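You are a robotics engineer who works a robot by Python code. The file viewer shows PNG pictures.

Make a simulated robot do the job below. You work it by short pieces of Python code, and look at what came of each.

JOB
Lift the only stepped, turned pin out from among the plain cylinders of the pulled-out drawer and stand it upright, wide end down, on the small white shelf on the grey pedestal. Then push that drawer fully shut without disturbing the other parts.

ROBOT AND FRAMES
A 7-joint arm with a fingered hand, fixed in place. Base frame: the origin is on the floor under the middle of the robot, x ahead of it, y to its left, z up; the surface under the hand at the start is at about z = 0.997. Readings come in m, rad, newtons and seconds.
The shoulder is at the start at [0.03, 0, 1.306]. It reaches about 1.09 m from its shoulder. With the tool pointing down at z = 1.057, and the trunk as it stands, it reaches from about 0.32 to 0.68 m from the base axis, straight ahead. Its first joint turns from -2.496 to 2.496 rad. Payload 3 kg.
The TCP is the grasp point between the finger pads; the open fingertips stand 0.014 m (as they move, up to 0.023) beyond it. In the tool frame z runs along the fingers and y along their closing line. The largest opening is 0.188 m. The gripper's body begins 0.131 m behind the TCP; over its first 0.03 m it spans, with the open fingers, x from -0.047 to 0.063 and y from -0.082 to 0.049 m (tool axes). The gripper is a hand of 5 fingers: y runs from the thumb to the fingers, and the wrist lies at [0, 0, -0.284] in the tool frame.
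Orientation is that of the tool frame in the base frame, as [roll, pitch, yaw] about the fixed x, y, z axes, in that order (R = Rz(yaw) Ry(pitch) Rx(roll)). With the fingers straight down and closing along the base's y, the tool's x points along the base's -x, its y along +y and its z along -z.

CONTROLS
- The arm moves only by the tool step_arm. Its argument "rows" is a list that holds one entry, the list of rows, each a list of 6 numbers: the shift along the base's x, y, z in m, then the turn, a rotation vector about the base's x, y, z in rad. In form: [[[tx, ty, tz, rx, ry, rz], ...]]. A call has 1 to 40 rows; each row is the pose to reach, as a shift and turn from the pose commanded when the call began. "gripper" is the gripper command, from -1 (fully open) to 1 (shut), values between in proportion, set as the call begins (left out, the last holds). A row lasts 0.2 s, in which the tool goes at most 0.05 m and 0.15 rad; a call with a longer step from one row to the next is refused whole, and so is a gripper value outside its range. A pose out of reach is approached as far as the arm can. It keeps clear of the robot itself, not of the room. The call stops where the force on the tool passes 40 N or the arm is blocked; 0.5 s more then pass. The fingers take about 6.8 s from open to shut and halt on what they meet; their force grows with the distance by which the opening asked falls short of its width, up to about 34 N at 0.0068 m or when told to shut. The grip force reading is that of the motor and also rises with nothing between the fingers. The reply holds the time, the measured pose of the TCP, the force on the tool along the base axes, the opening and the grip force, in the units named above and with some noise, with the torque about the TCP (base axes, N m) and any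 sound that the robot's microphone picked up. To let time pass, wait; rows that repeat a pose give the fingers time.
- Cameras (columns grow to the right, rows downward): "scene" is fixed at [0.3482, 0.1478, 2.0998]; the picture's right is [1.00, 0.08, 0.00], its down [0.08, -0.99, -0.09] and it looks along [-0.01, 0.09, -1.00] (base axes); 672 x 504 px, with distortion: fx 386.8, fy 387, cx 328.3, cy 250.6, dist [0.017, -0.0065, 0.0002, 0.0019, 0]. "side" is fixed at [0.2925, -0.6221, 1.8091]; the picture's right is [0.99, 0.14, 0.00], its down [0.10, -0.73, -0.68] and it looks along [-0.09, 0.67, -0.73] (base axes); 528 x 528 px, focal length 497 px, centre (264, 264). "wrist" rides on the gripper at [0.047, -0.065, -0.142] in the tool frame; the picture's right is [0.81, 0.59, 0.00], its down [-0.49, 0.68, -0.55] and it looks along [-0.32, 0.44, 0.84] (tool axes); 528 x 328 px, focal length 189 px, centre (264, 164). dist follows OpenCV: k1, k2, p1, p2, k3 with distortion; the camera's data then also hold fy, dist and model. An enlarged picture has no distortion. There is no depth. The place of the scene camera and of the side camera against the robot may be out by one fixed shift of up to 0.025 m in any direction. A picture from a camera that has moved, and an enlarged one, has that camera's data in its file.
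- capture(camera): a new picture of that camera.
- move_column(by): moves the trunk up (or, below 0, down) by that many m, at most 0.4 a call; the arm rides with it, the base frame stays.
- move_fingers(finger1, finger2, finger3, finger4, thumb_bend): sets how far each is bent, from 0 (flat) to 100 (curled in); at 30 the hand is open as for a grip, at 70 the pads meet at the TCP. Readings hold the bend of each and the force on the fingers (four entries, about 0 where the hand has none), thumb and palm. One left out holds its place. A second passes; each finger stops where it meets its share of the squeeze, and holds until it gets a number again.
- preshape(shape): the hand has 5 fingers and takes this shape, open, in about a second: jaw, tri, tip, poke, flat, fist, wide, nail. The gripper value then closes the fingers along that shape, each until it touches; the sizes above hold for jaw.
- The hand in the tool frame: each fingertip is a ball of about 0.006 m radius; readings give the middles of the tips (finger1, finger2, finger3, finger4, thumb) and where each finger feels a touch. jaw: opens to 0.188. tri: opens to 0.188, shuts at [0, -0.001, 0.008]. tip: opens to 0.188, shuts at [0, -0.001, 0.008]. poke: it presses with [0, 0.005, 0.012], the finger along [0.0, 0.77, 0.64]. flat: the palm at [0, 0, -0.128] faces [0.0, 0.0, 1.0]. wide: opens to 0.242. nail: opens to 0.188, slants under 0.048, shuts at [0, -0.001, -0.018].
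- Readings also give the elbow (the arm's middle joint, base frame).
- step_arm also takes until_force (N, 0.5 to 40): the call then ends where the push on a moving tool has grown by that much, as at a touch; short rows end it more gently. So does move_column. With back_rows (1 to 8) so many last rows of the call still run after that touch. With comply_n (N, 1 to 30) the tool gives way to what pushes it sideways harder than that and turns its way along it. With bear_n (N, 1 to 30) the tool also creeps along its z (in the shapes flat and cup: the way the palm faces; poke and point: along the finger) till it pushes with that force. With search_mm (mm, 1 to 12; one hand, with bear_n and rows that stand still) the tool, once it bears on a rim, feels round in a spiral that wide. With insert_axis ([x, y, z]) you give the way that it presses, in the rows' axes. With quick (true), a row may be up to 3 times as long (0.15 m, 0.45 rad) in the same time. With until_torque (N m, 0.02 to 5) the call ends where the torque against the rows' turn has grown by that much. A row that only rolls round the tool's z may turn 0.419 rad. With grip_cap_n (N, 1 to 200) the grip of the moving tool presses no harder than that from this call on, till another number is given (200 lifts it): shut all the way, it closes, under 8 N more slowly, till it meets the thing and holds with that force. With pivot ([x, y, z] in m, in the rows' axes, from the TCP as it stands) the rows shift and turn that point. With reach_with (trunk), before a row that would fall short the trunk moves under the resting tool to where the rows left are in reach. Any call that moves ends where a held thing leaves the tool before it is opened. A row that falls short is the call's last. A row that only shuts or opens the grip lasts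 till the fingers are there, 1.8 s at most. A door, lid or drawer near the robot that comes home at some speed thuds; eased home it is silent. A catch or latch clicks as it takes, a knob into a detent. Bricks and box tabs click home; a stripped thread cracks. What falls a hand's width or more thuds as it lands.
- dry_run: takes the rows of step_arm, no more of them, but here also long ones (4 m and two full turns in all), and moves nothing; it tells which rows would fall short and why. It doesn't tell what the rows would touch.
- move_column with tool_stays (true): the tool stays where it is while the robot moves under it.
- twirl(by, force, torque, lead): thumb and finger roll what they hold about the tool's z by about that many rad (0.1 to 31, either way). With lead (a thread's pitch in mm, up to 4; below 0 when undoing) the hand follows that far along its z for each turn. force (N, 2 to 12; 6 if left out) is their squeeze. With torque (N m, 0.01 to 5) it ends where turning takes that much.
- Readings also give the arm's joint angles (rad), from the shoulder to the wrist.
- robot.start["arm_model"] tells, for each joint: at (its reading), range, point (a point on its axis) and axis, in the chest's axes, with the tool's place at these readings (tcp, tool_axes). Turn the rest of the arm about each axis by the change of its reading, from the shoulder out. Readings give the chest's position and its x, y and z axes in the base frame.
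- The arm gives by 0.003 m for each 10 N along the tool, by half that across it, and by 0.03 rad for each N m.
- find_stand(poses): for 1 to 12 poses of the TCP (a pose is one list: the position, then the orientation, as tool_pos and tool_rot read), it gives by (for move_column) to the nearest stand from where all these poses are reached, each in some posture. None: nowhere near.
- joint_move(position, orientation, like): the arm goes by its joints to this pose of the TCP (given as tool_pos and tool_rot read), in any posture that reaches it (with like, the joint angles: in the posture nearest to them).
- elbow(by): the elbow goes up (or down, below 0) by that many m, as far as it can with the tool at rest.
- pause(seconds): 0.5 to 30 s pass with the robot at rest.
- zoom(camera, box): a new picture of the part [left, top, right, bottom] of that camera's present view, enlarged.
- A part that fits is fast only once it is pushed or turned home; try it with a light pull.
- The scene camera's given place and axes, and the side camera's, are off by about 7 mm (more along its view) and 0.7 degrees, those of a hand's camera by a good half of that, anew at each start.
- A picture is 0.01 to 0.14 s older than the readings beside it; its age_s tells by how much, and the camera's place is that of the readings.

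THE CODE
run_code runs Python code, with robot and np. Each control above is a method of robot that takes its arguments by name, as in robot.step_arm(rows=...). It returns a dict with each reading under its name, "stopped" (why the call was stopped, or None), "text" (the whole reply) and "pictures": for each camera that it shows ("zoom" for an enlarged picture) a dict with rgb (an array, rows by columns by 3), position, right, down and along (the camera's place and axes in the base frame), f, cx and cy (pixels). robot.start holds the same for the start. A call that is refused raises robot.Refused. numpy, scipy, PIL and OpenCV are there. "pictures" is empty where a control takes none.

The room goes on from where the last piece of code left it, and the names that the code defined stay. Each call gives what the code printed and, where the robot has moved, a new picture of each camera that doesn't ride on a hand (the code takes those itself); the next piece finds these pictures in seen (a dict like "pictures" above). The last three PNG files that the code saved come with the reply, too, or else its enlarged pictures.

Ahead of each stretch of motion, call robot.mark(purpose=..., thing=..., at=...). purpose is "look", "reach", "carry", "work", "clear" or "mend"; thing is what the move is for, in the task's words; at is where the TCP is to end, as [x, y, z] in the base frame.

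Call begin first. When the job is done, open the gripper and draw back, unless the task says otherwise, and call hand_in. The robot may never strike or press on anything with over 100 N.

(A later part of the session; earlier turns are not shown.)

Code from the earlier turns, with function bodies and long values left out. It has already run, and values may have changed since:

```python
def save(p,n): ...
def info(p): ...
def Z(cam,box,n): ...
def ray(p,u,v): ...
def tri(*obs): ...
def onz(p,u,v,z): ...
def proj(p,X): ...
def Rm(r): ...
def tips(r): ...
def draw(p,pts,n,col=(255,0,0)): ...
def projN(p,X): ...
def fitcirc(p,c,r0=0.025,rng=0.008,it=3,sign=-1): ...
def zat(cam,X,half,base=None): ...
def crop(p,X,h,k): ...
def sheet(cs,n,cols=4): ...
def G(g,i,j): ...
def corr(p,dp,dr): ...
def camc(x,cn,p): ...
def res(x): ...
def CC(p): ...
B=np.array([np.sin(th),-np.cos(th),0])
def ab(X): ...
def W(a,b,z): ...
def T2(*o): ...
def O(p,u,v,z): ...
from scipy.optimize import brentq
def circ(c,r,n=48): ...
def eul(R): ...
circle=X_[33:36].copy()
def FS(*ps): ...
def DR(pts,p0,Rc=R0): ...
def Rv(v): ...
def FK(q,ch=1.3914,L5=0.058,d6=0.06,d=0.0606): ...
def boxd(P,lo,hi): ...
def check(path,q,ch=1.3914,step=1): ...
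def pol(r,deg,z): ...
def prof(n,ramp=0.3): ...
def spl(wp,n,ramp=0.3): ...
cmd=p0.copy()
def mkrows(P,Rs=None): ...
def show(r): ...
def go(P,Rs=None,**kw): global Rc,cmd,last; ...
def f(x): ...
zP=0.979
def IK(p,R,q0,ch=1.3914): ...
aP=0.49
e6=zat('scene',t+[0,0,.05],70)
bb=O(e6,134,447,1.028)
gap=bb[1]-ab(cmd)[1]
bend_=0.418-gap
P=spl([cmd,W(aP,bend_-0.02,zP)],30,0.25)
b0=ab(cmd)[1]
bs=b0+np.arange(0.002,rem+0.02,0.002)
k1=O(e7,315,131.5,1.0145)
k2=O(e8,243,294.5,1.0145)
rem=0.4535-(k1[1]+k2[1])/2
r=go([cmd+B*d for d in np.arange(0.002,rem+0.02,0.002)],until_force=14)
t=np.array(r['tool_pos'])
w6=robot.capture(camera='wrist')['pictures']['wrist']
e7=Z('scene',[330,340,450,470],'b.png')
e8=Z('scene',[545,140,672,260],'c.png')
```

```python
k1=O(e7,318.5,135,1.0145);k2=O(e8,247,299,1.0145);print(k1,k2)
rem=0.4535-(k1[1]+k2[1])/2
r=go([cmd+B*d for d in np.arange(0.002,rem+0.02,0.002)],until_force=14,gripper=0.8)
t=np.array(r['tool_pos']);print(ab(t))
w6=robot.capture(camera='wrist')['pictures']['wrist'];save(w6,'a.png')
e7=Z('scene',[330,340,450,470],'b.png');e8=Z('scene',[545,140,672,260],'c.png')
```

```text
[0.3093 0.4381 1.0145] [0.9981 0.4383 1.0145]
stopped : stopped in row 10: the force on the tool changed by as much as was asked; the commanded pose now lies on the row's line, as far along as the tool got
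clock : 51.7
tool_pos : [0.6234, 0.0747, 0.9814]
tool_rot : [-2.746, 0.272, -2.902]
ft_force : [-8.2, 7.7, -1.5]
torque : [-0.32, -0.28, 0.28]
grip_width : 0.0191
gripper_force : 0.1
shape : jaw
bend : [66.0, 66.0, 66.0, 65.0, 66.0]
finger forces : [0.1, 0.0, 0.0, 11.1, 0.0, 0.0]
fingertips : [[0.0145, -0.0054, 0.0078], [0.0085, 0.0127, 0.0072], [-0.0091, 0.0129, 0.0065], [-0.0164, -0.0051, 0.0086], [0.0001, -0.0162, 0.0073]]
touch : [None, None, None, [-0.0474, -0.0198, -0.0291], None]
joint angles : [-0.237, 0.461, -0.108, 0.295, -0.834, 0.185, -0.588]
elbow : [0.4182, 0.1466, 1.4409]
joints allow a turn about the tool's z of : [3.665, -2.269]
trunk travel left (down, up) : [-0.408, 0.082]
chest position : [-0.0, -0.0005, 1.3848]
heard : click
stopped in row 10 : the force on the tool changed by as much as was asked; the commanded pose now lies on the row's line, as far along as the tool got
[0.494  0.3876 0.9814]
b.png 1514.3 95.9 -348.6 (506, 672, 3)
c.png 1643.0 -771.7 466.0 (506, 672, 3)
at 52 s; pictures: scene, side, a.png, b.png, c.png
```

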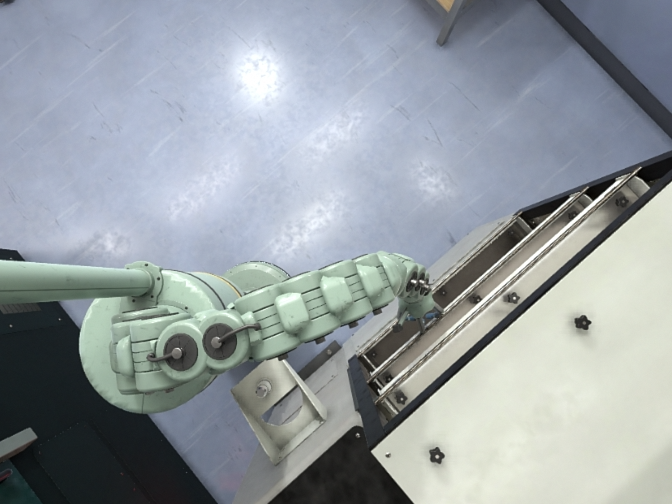

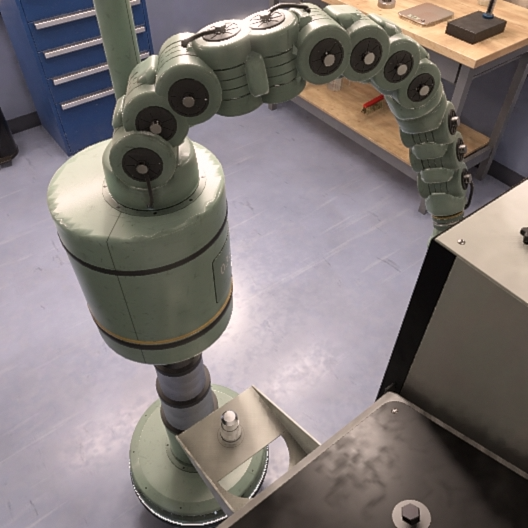

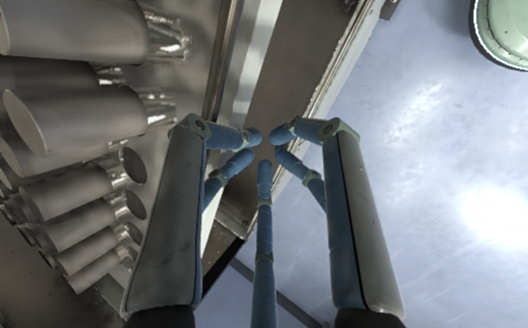

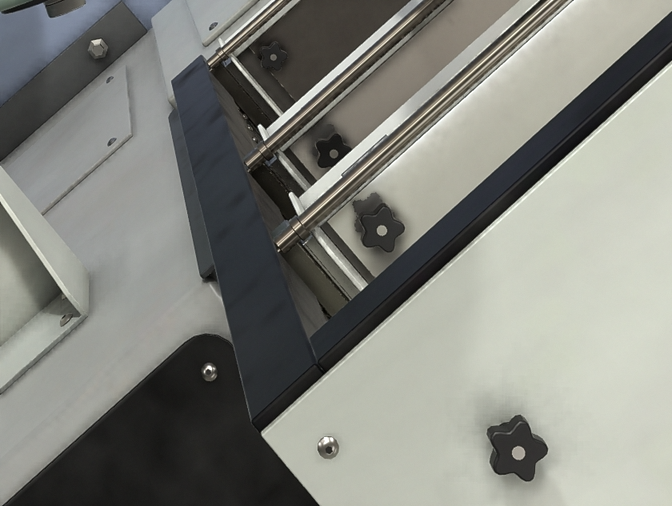

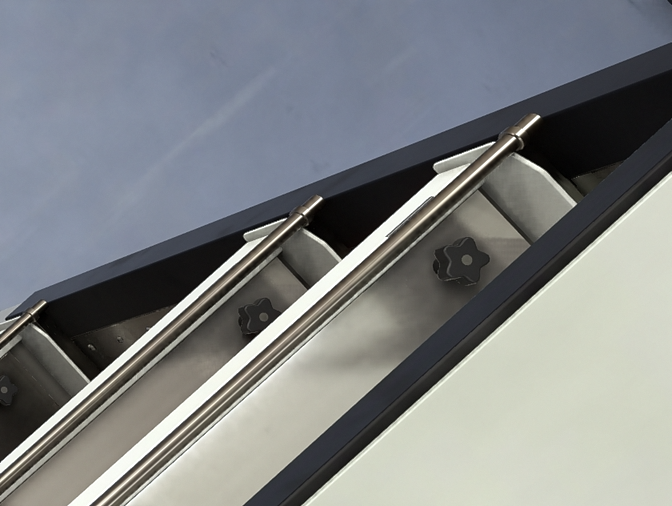

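```python
k1=O(e7,333.5,153.5,1.0145);k2=O(e8,263.5,317,1.0145);print(k1,k2)
z=brentq(lambda z:O(e8,4,390,z)[0]-O(e7,273,57,z)[0]-0.6888,0.3,1.6);print('lower drawer',O(e7,273,57,z),O(e8,4,390,z))
if min(k1[1],k2[1])>0.4515:
    end=W(aP,0.20,1.04)
    robot.mark(purpose='clear',thing='pulled-out drawer',at=[float(v) for v in end])
    r=go([cmd-B*d for d in(0.008,0.022,0.03)])
    r=go(spl([cmd,end],14),gripper=-1)
    w6=robot.capture(camera='wrist')['pictures']['wrist'];save(w6,'a.png')
    e7=Z('scene',[330,340,450,470],'b.png');save(CC(zat('side',circle,50)),'c.png')
```

```text
[0.3088 0.4544 1.0145] [0.998  0.4542 1.0145]
lower drawer [0.308  0.4548 0.6468] [0.9968 0.4552 0.6468]
stopped : None
clock : 52.6
tool_pos : [0.6021, 0.0939, 0.9808]
tool_rot : [-2.763, 0.264, -2.93]
ft_force : [-0.3, 0.5, 1.3]
torque : [-0.01, -0.01, 0.0]
grip_width : 0.0195
gripper_force : 0.0
shape : jaw
bend : [66.0, 66.0, 66.0, 66.0, 66.0]
finger forces : [0.0, 0.0, 0.0, 0.0, 0.0, 0.0]
fingertips : [[0.0145, -0.0054, 0.0078], [0.0085, 0.0127, 0.0072], [-0.0091, 0.0129, 0.0065], [-0.0164, -0.0051, 0.0086], [0.0001, -0.0162, 0.0073]]
joint angles : [-0.264, 0.452, -0.126, 0.309, -0.801, 0.185, -0.527]
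elbow : [0.4075, 0.1615, 1.4458]
joints allow a turn about the tool's z of : [3.491, -2.443]
trunk travel left (down, up) : [-0.408, 0.082]
chest position : [0.0004, -0.0009, 1.3849]
stopped : None
clock : 55.7
tool_pos : [0.4889, 0.2009, 1.039]
tool_rot : [-2.762, 0.265, -2.927]
ft_force : [-0.4, -0.8, -0.8]
torque : [0.0, -0.02, 0.0]
grip_width : 0.1879
gripper_force : 0.1
shape : jaw
bend : [30.0, 30.0, 30.0, 30.0, 30.0]
finger forces : [0.0, 0.1, 0.1, 0.1, 0.0, 0.0]
fingertips : [[0.0956, -0.031, 0.0082], [0.0589, 0.0813, 0.0075], [-0.059, 0.0807, 0.0077], [-0.0949, -0.0312, 0.0088], [-0.0001, -0.0997, 0.0083]]
joint angles : [-0.552, 0.367, -0.188, 0.391, -0.565, 0.188, -0.351]
elbow : [0.3079, 0.2639, 1.5106]
joints allow a turn about the tool's z of : [3.491, -2.793]
trunk travel left (down, up) : [-0.408, 0.082]
chest position : [0.0005, -0.0011, 1.3848]
b.png 1514.3 95.9 -348.6 (506, 672, 3)
at 56 s; pictures: scene, side, a.png, b.png, c.png
```

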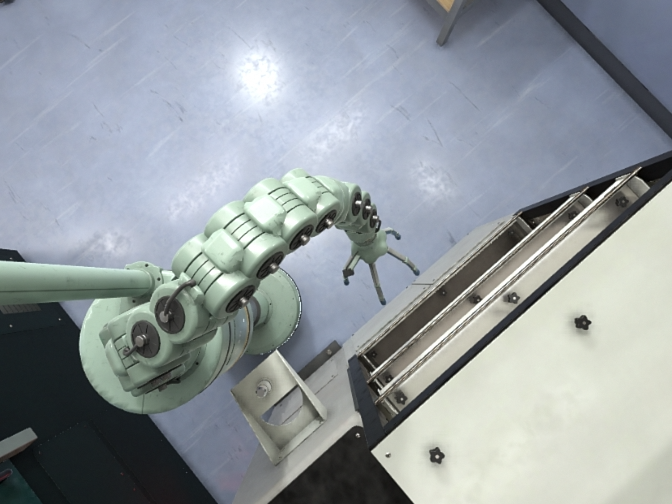

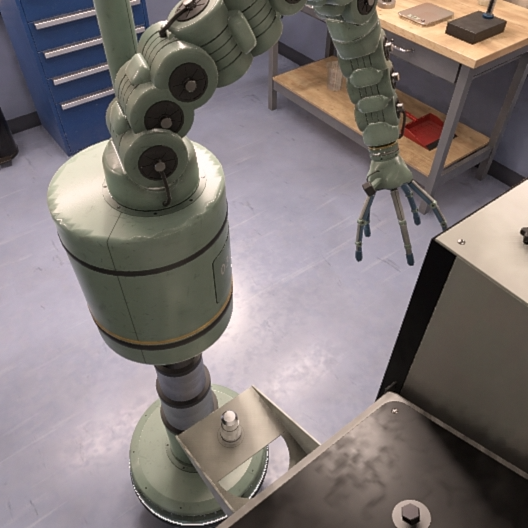

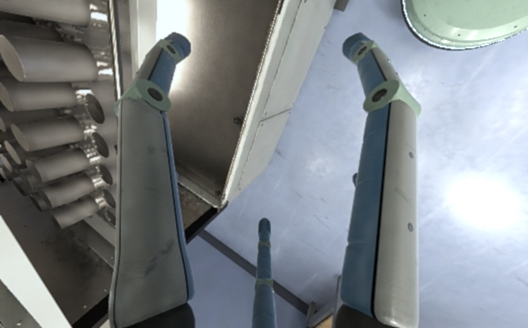

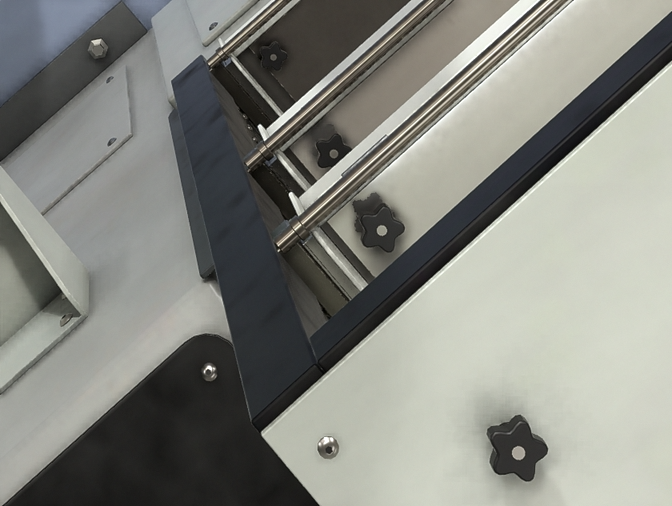

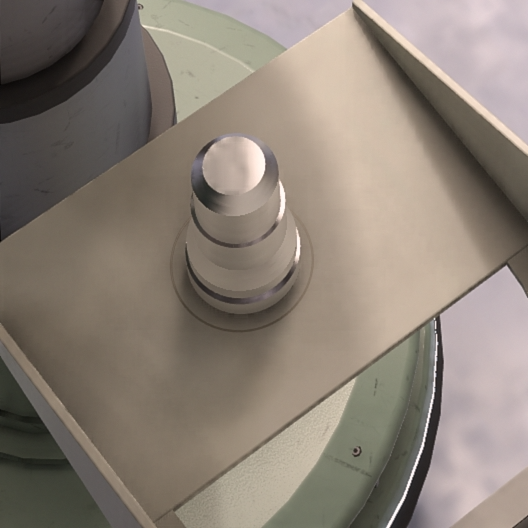

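Request:
hand_in()

```text
Handed in.
```

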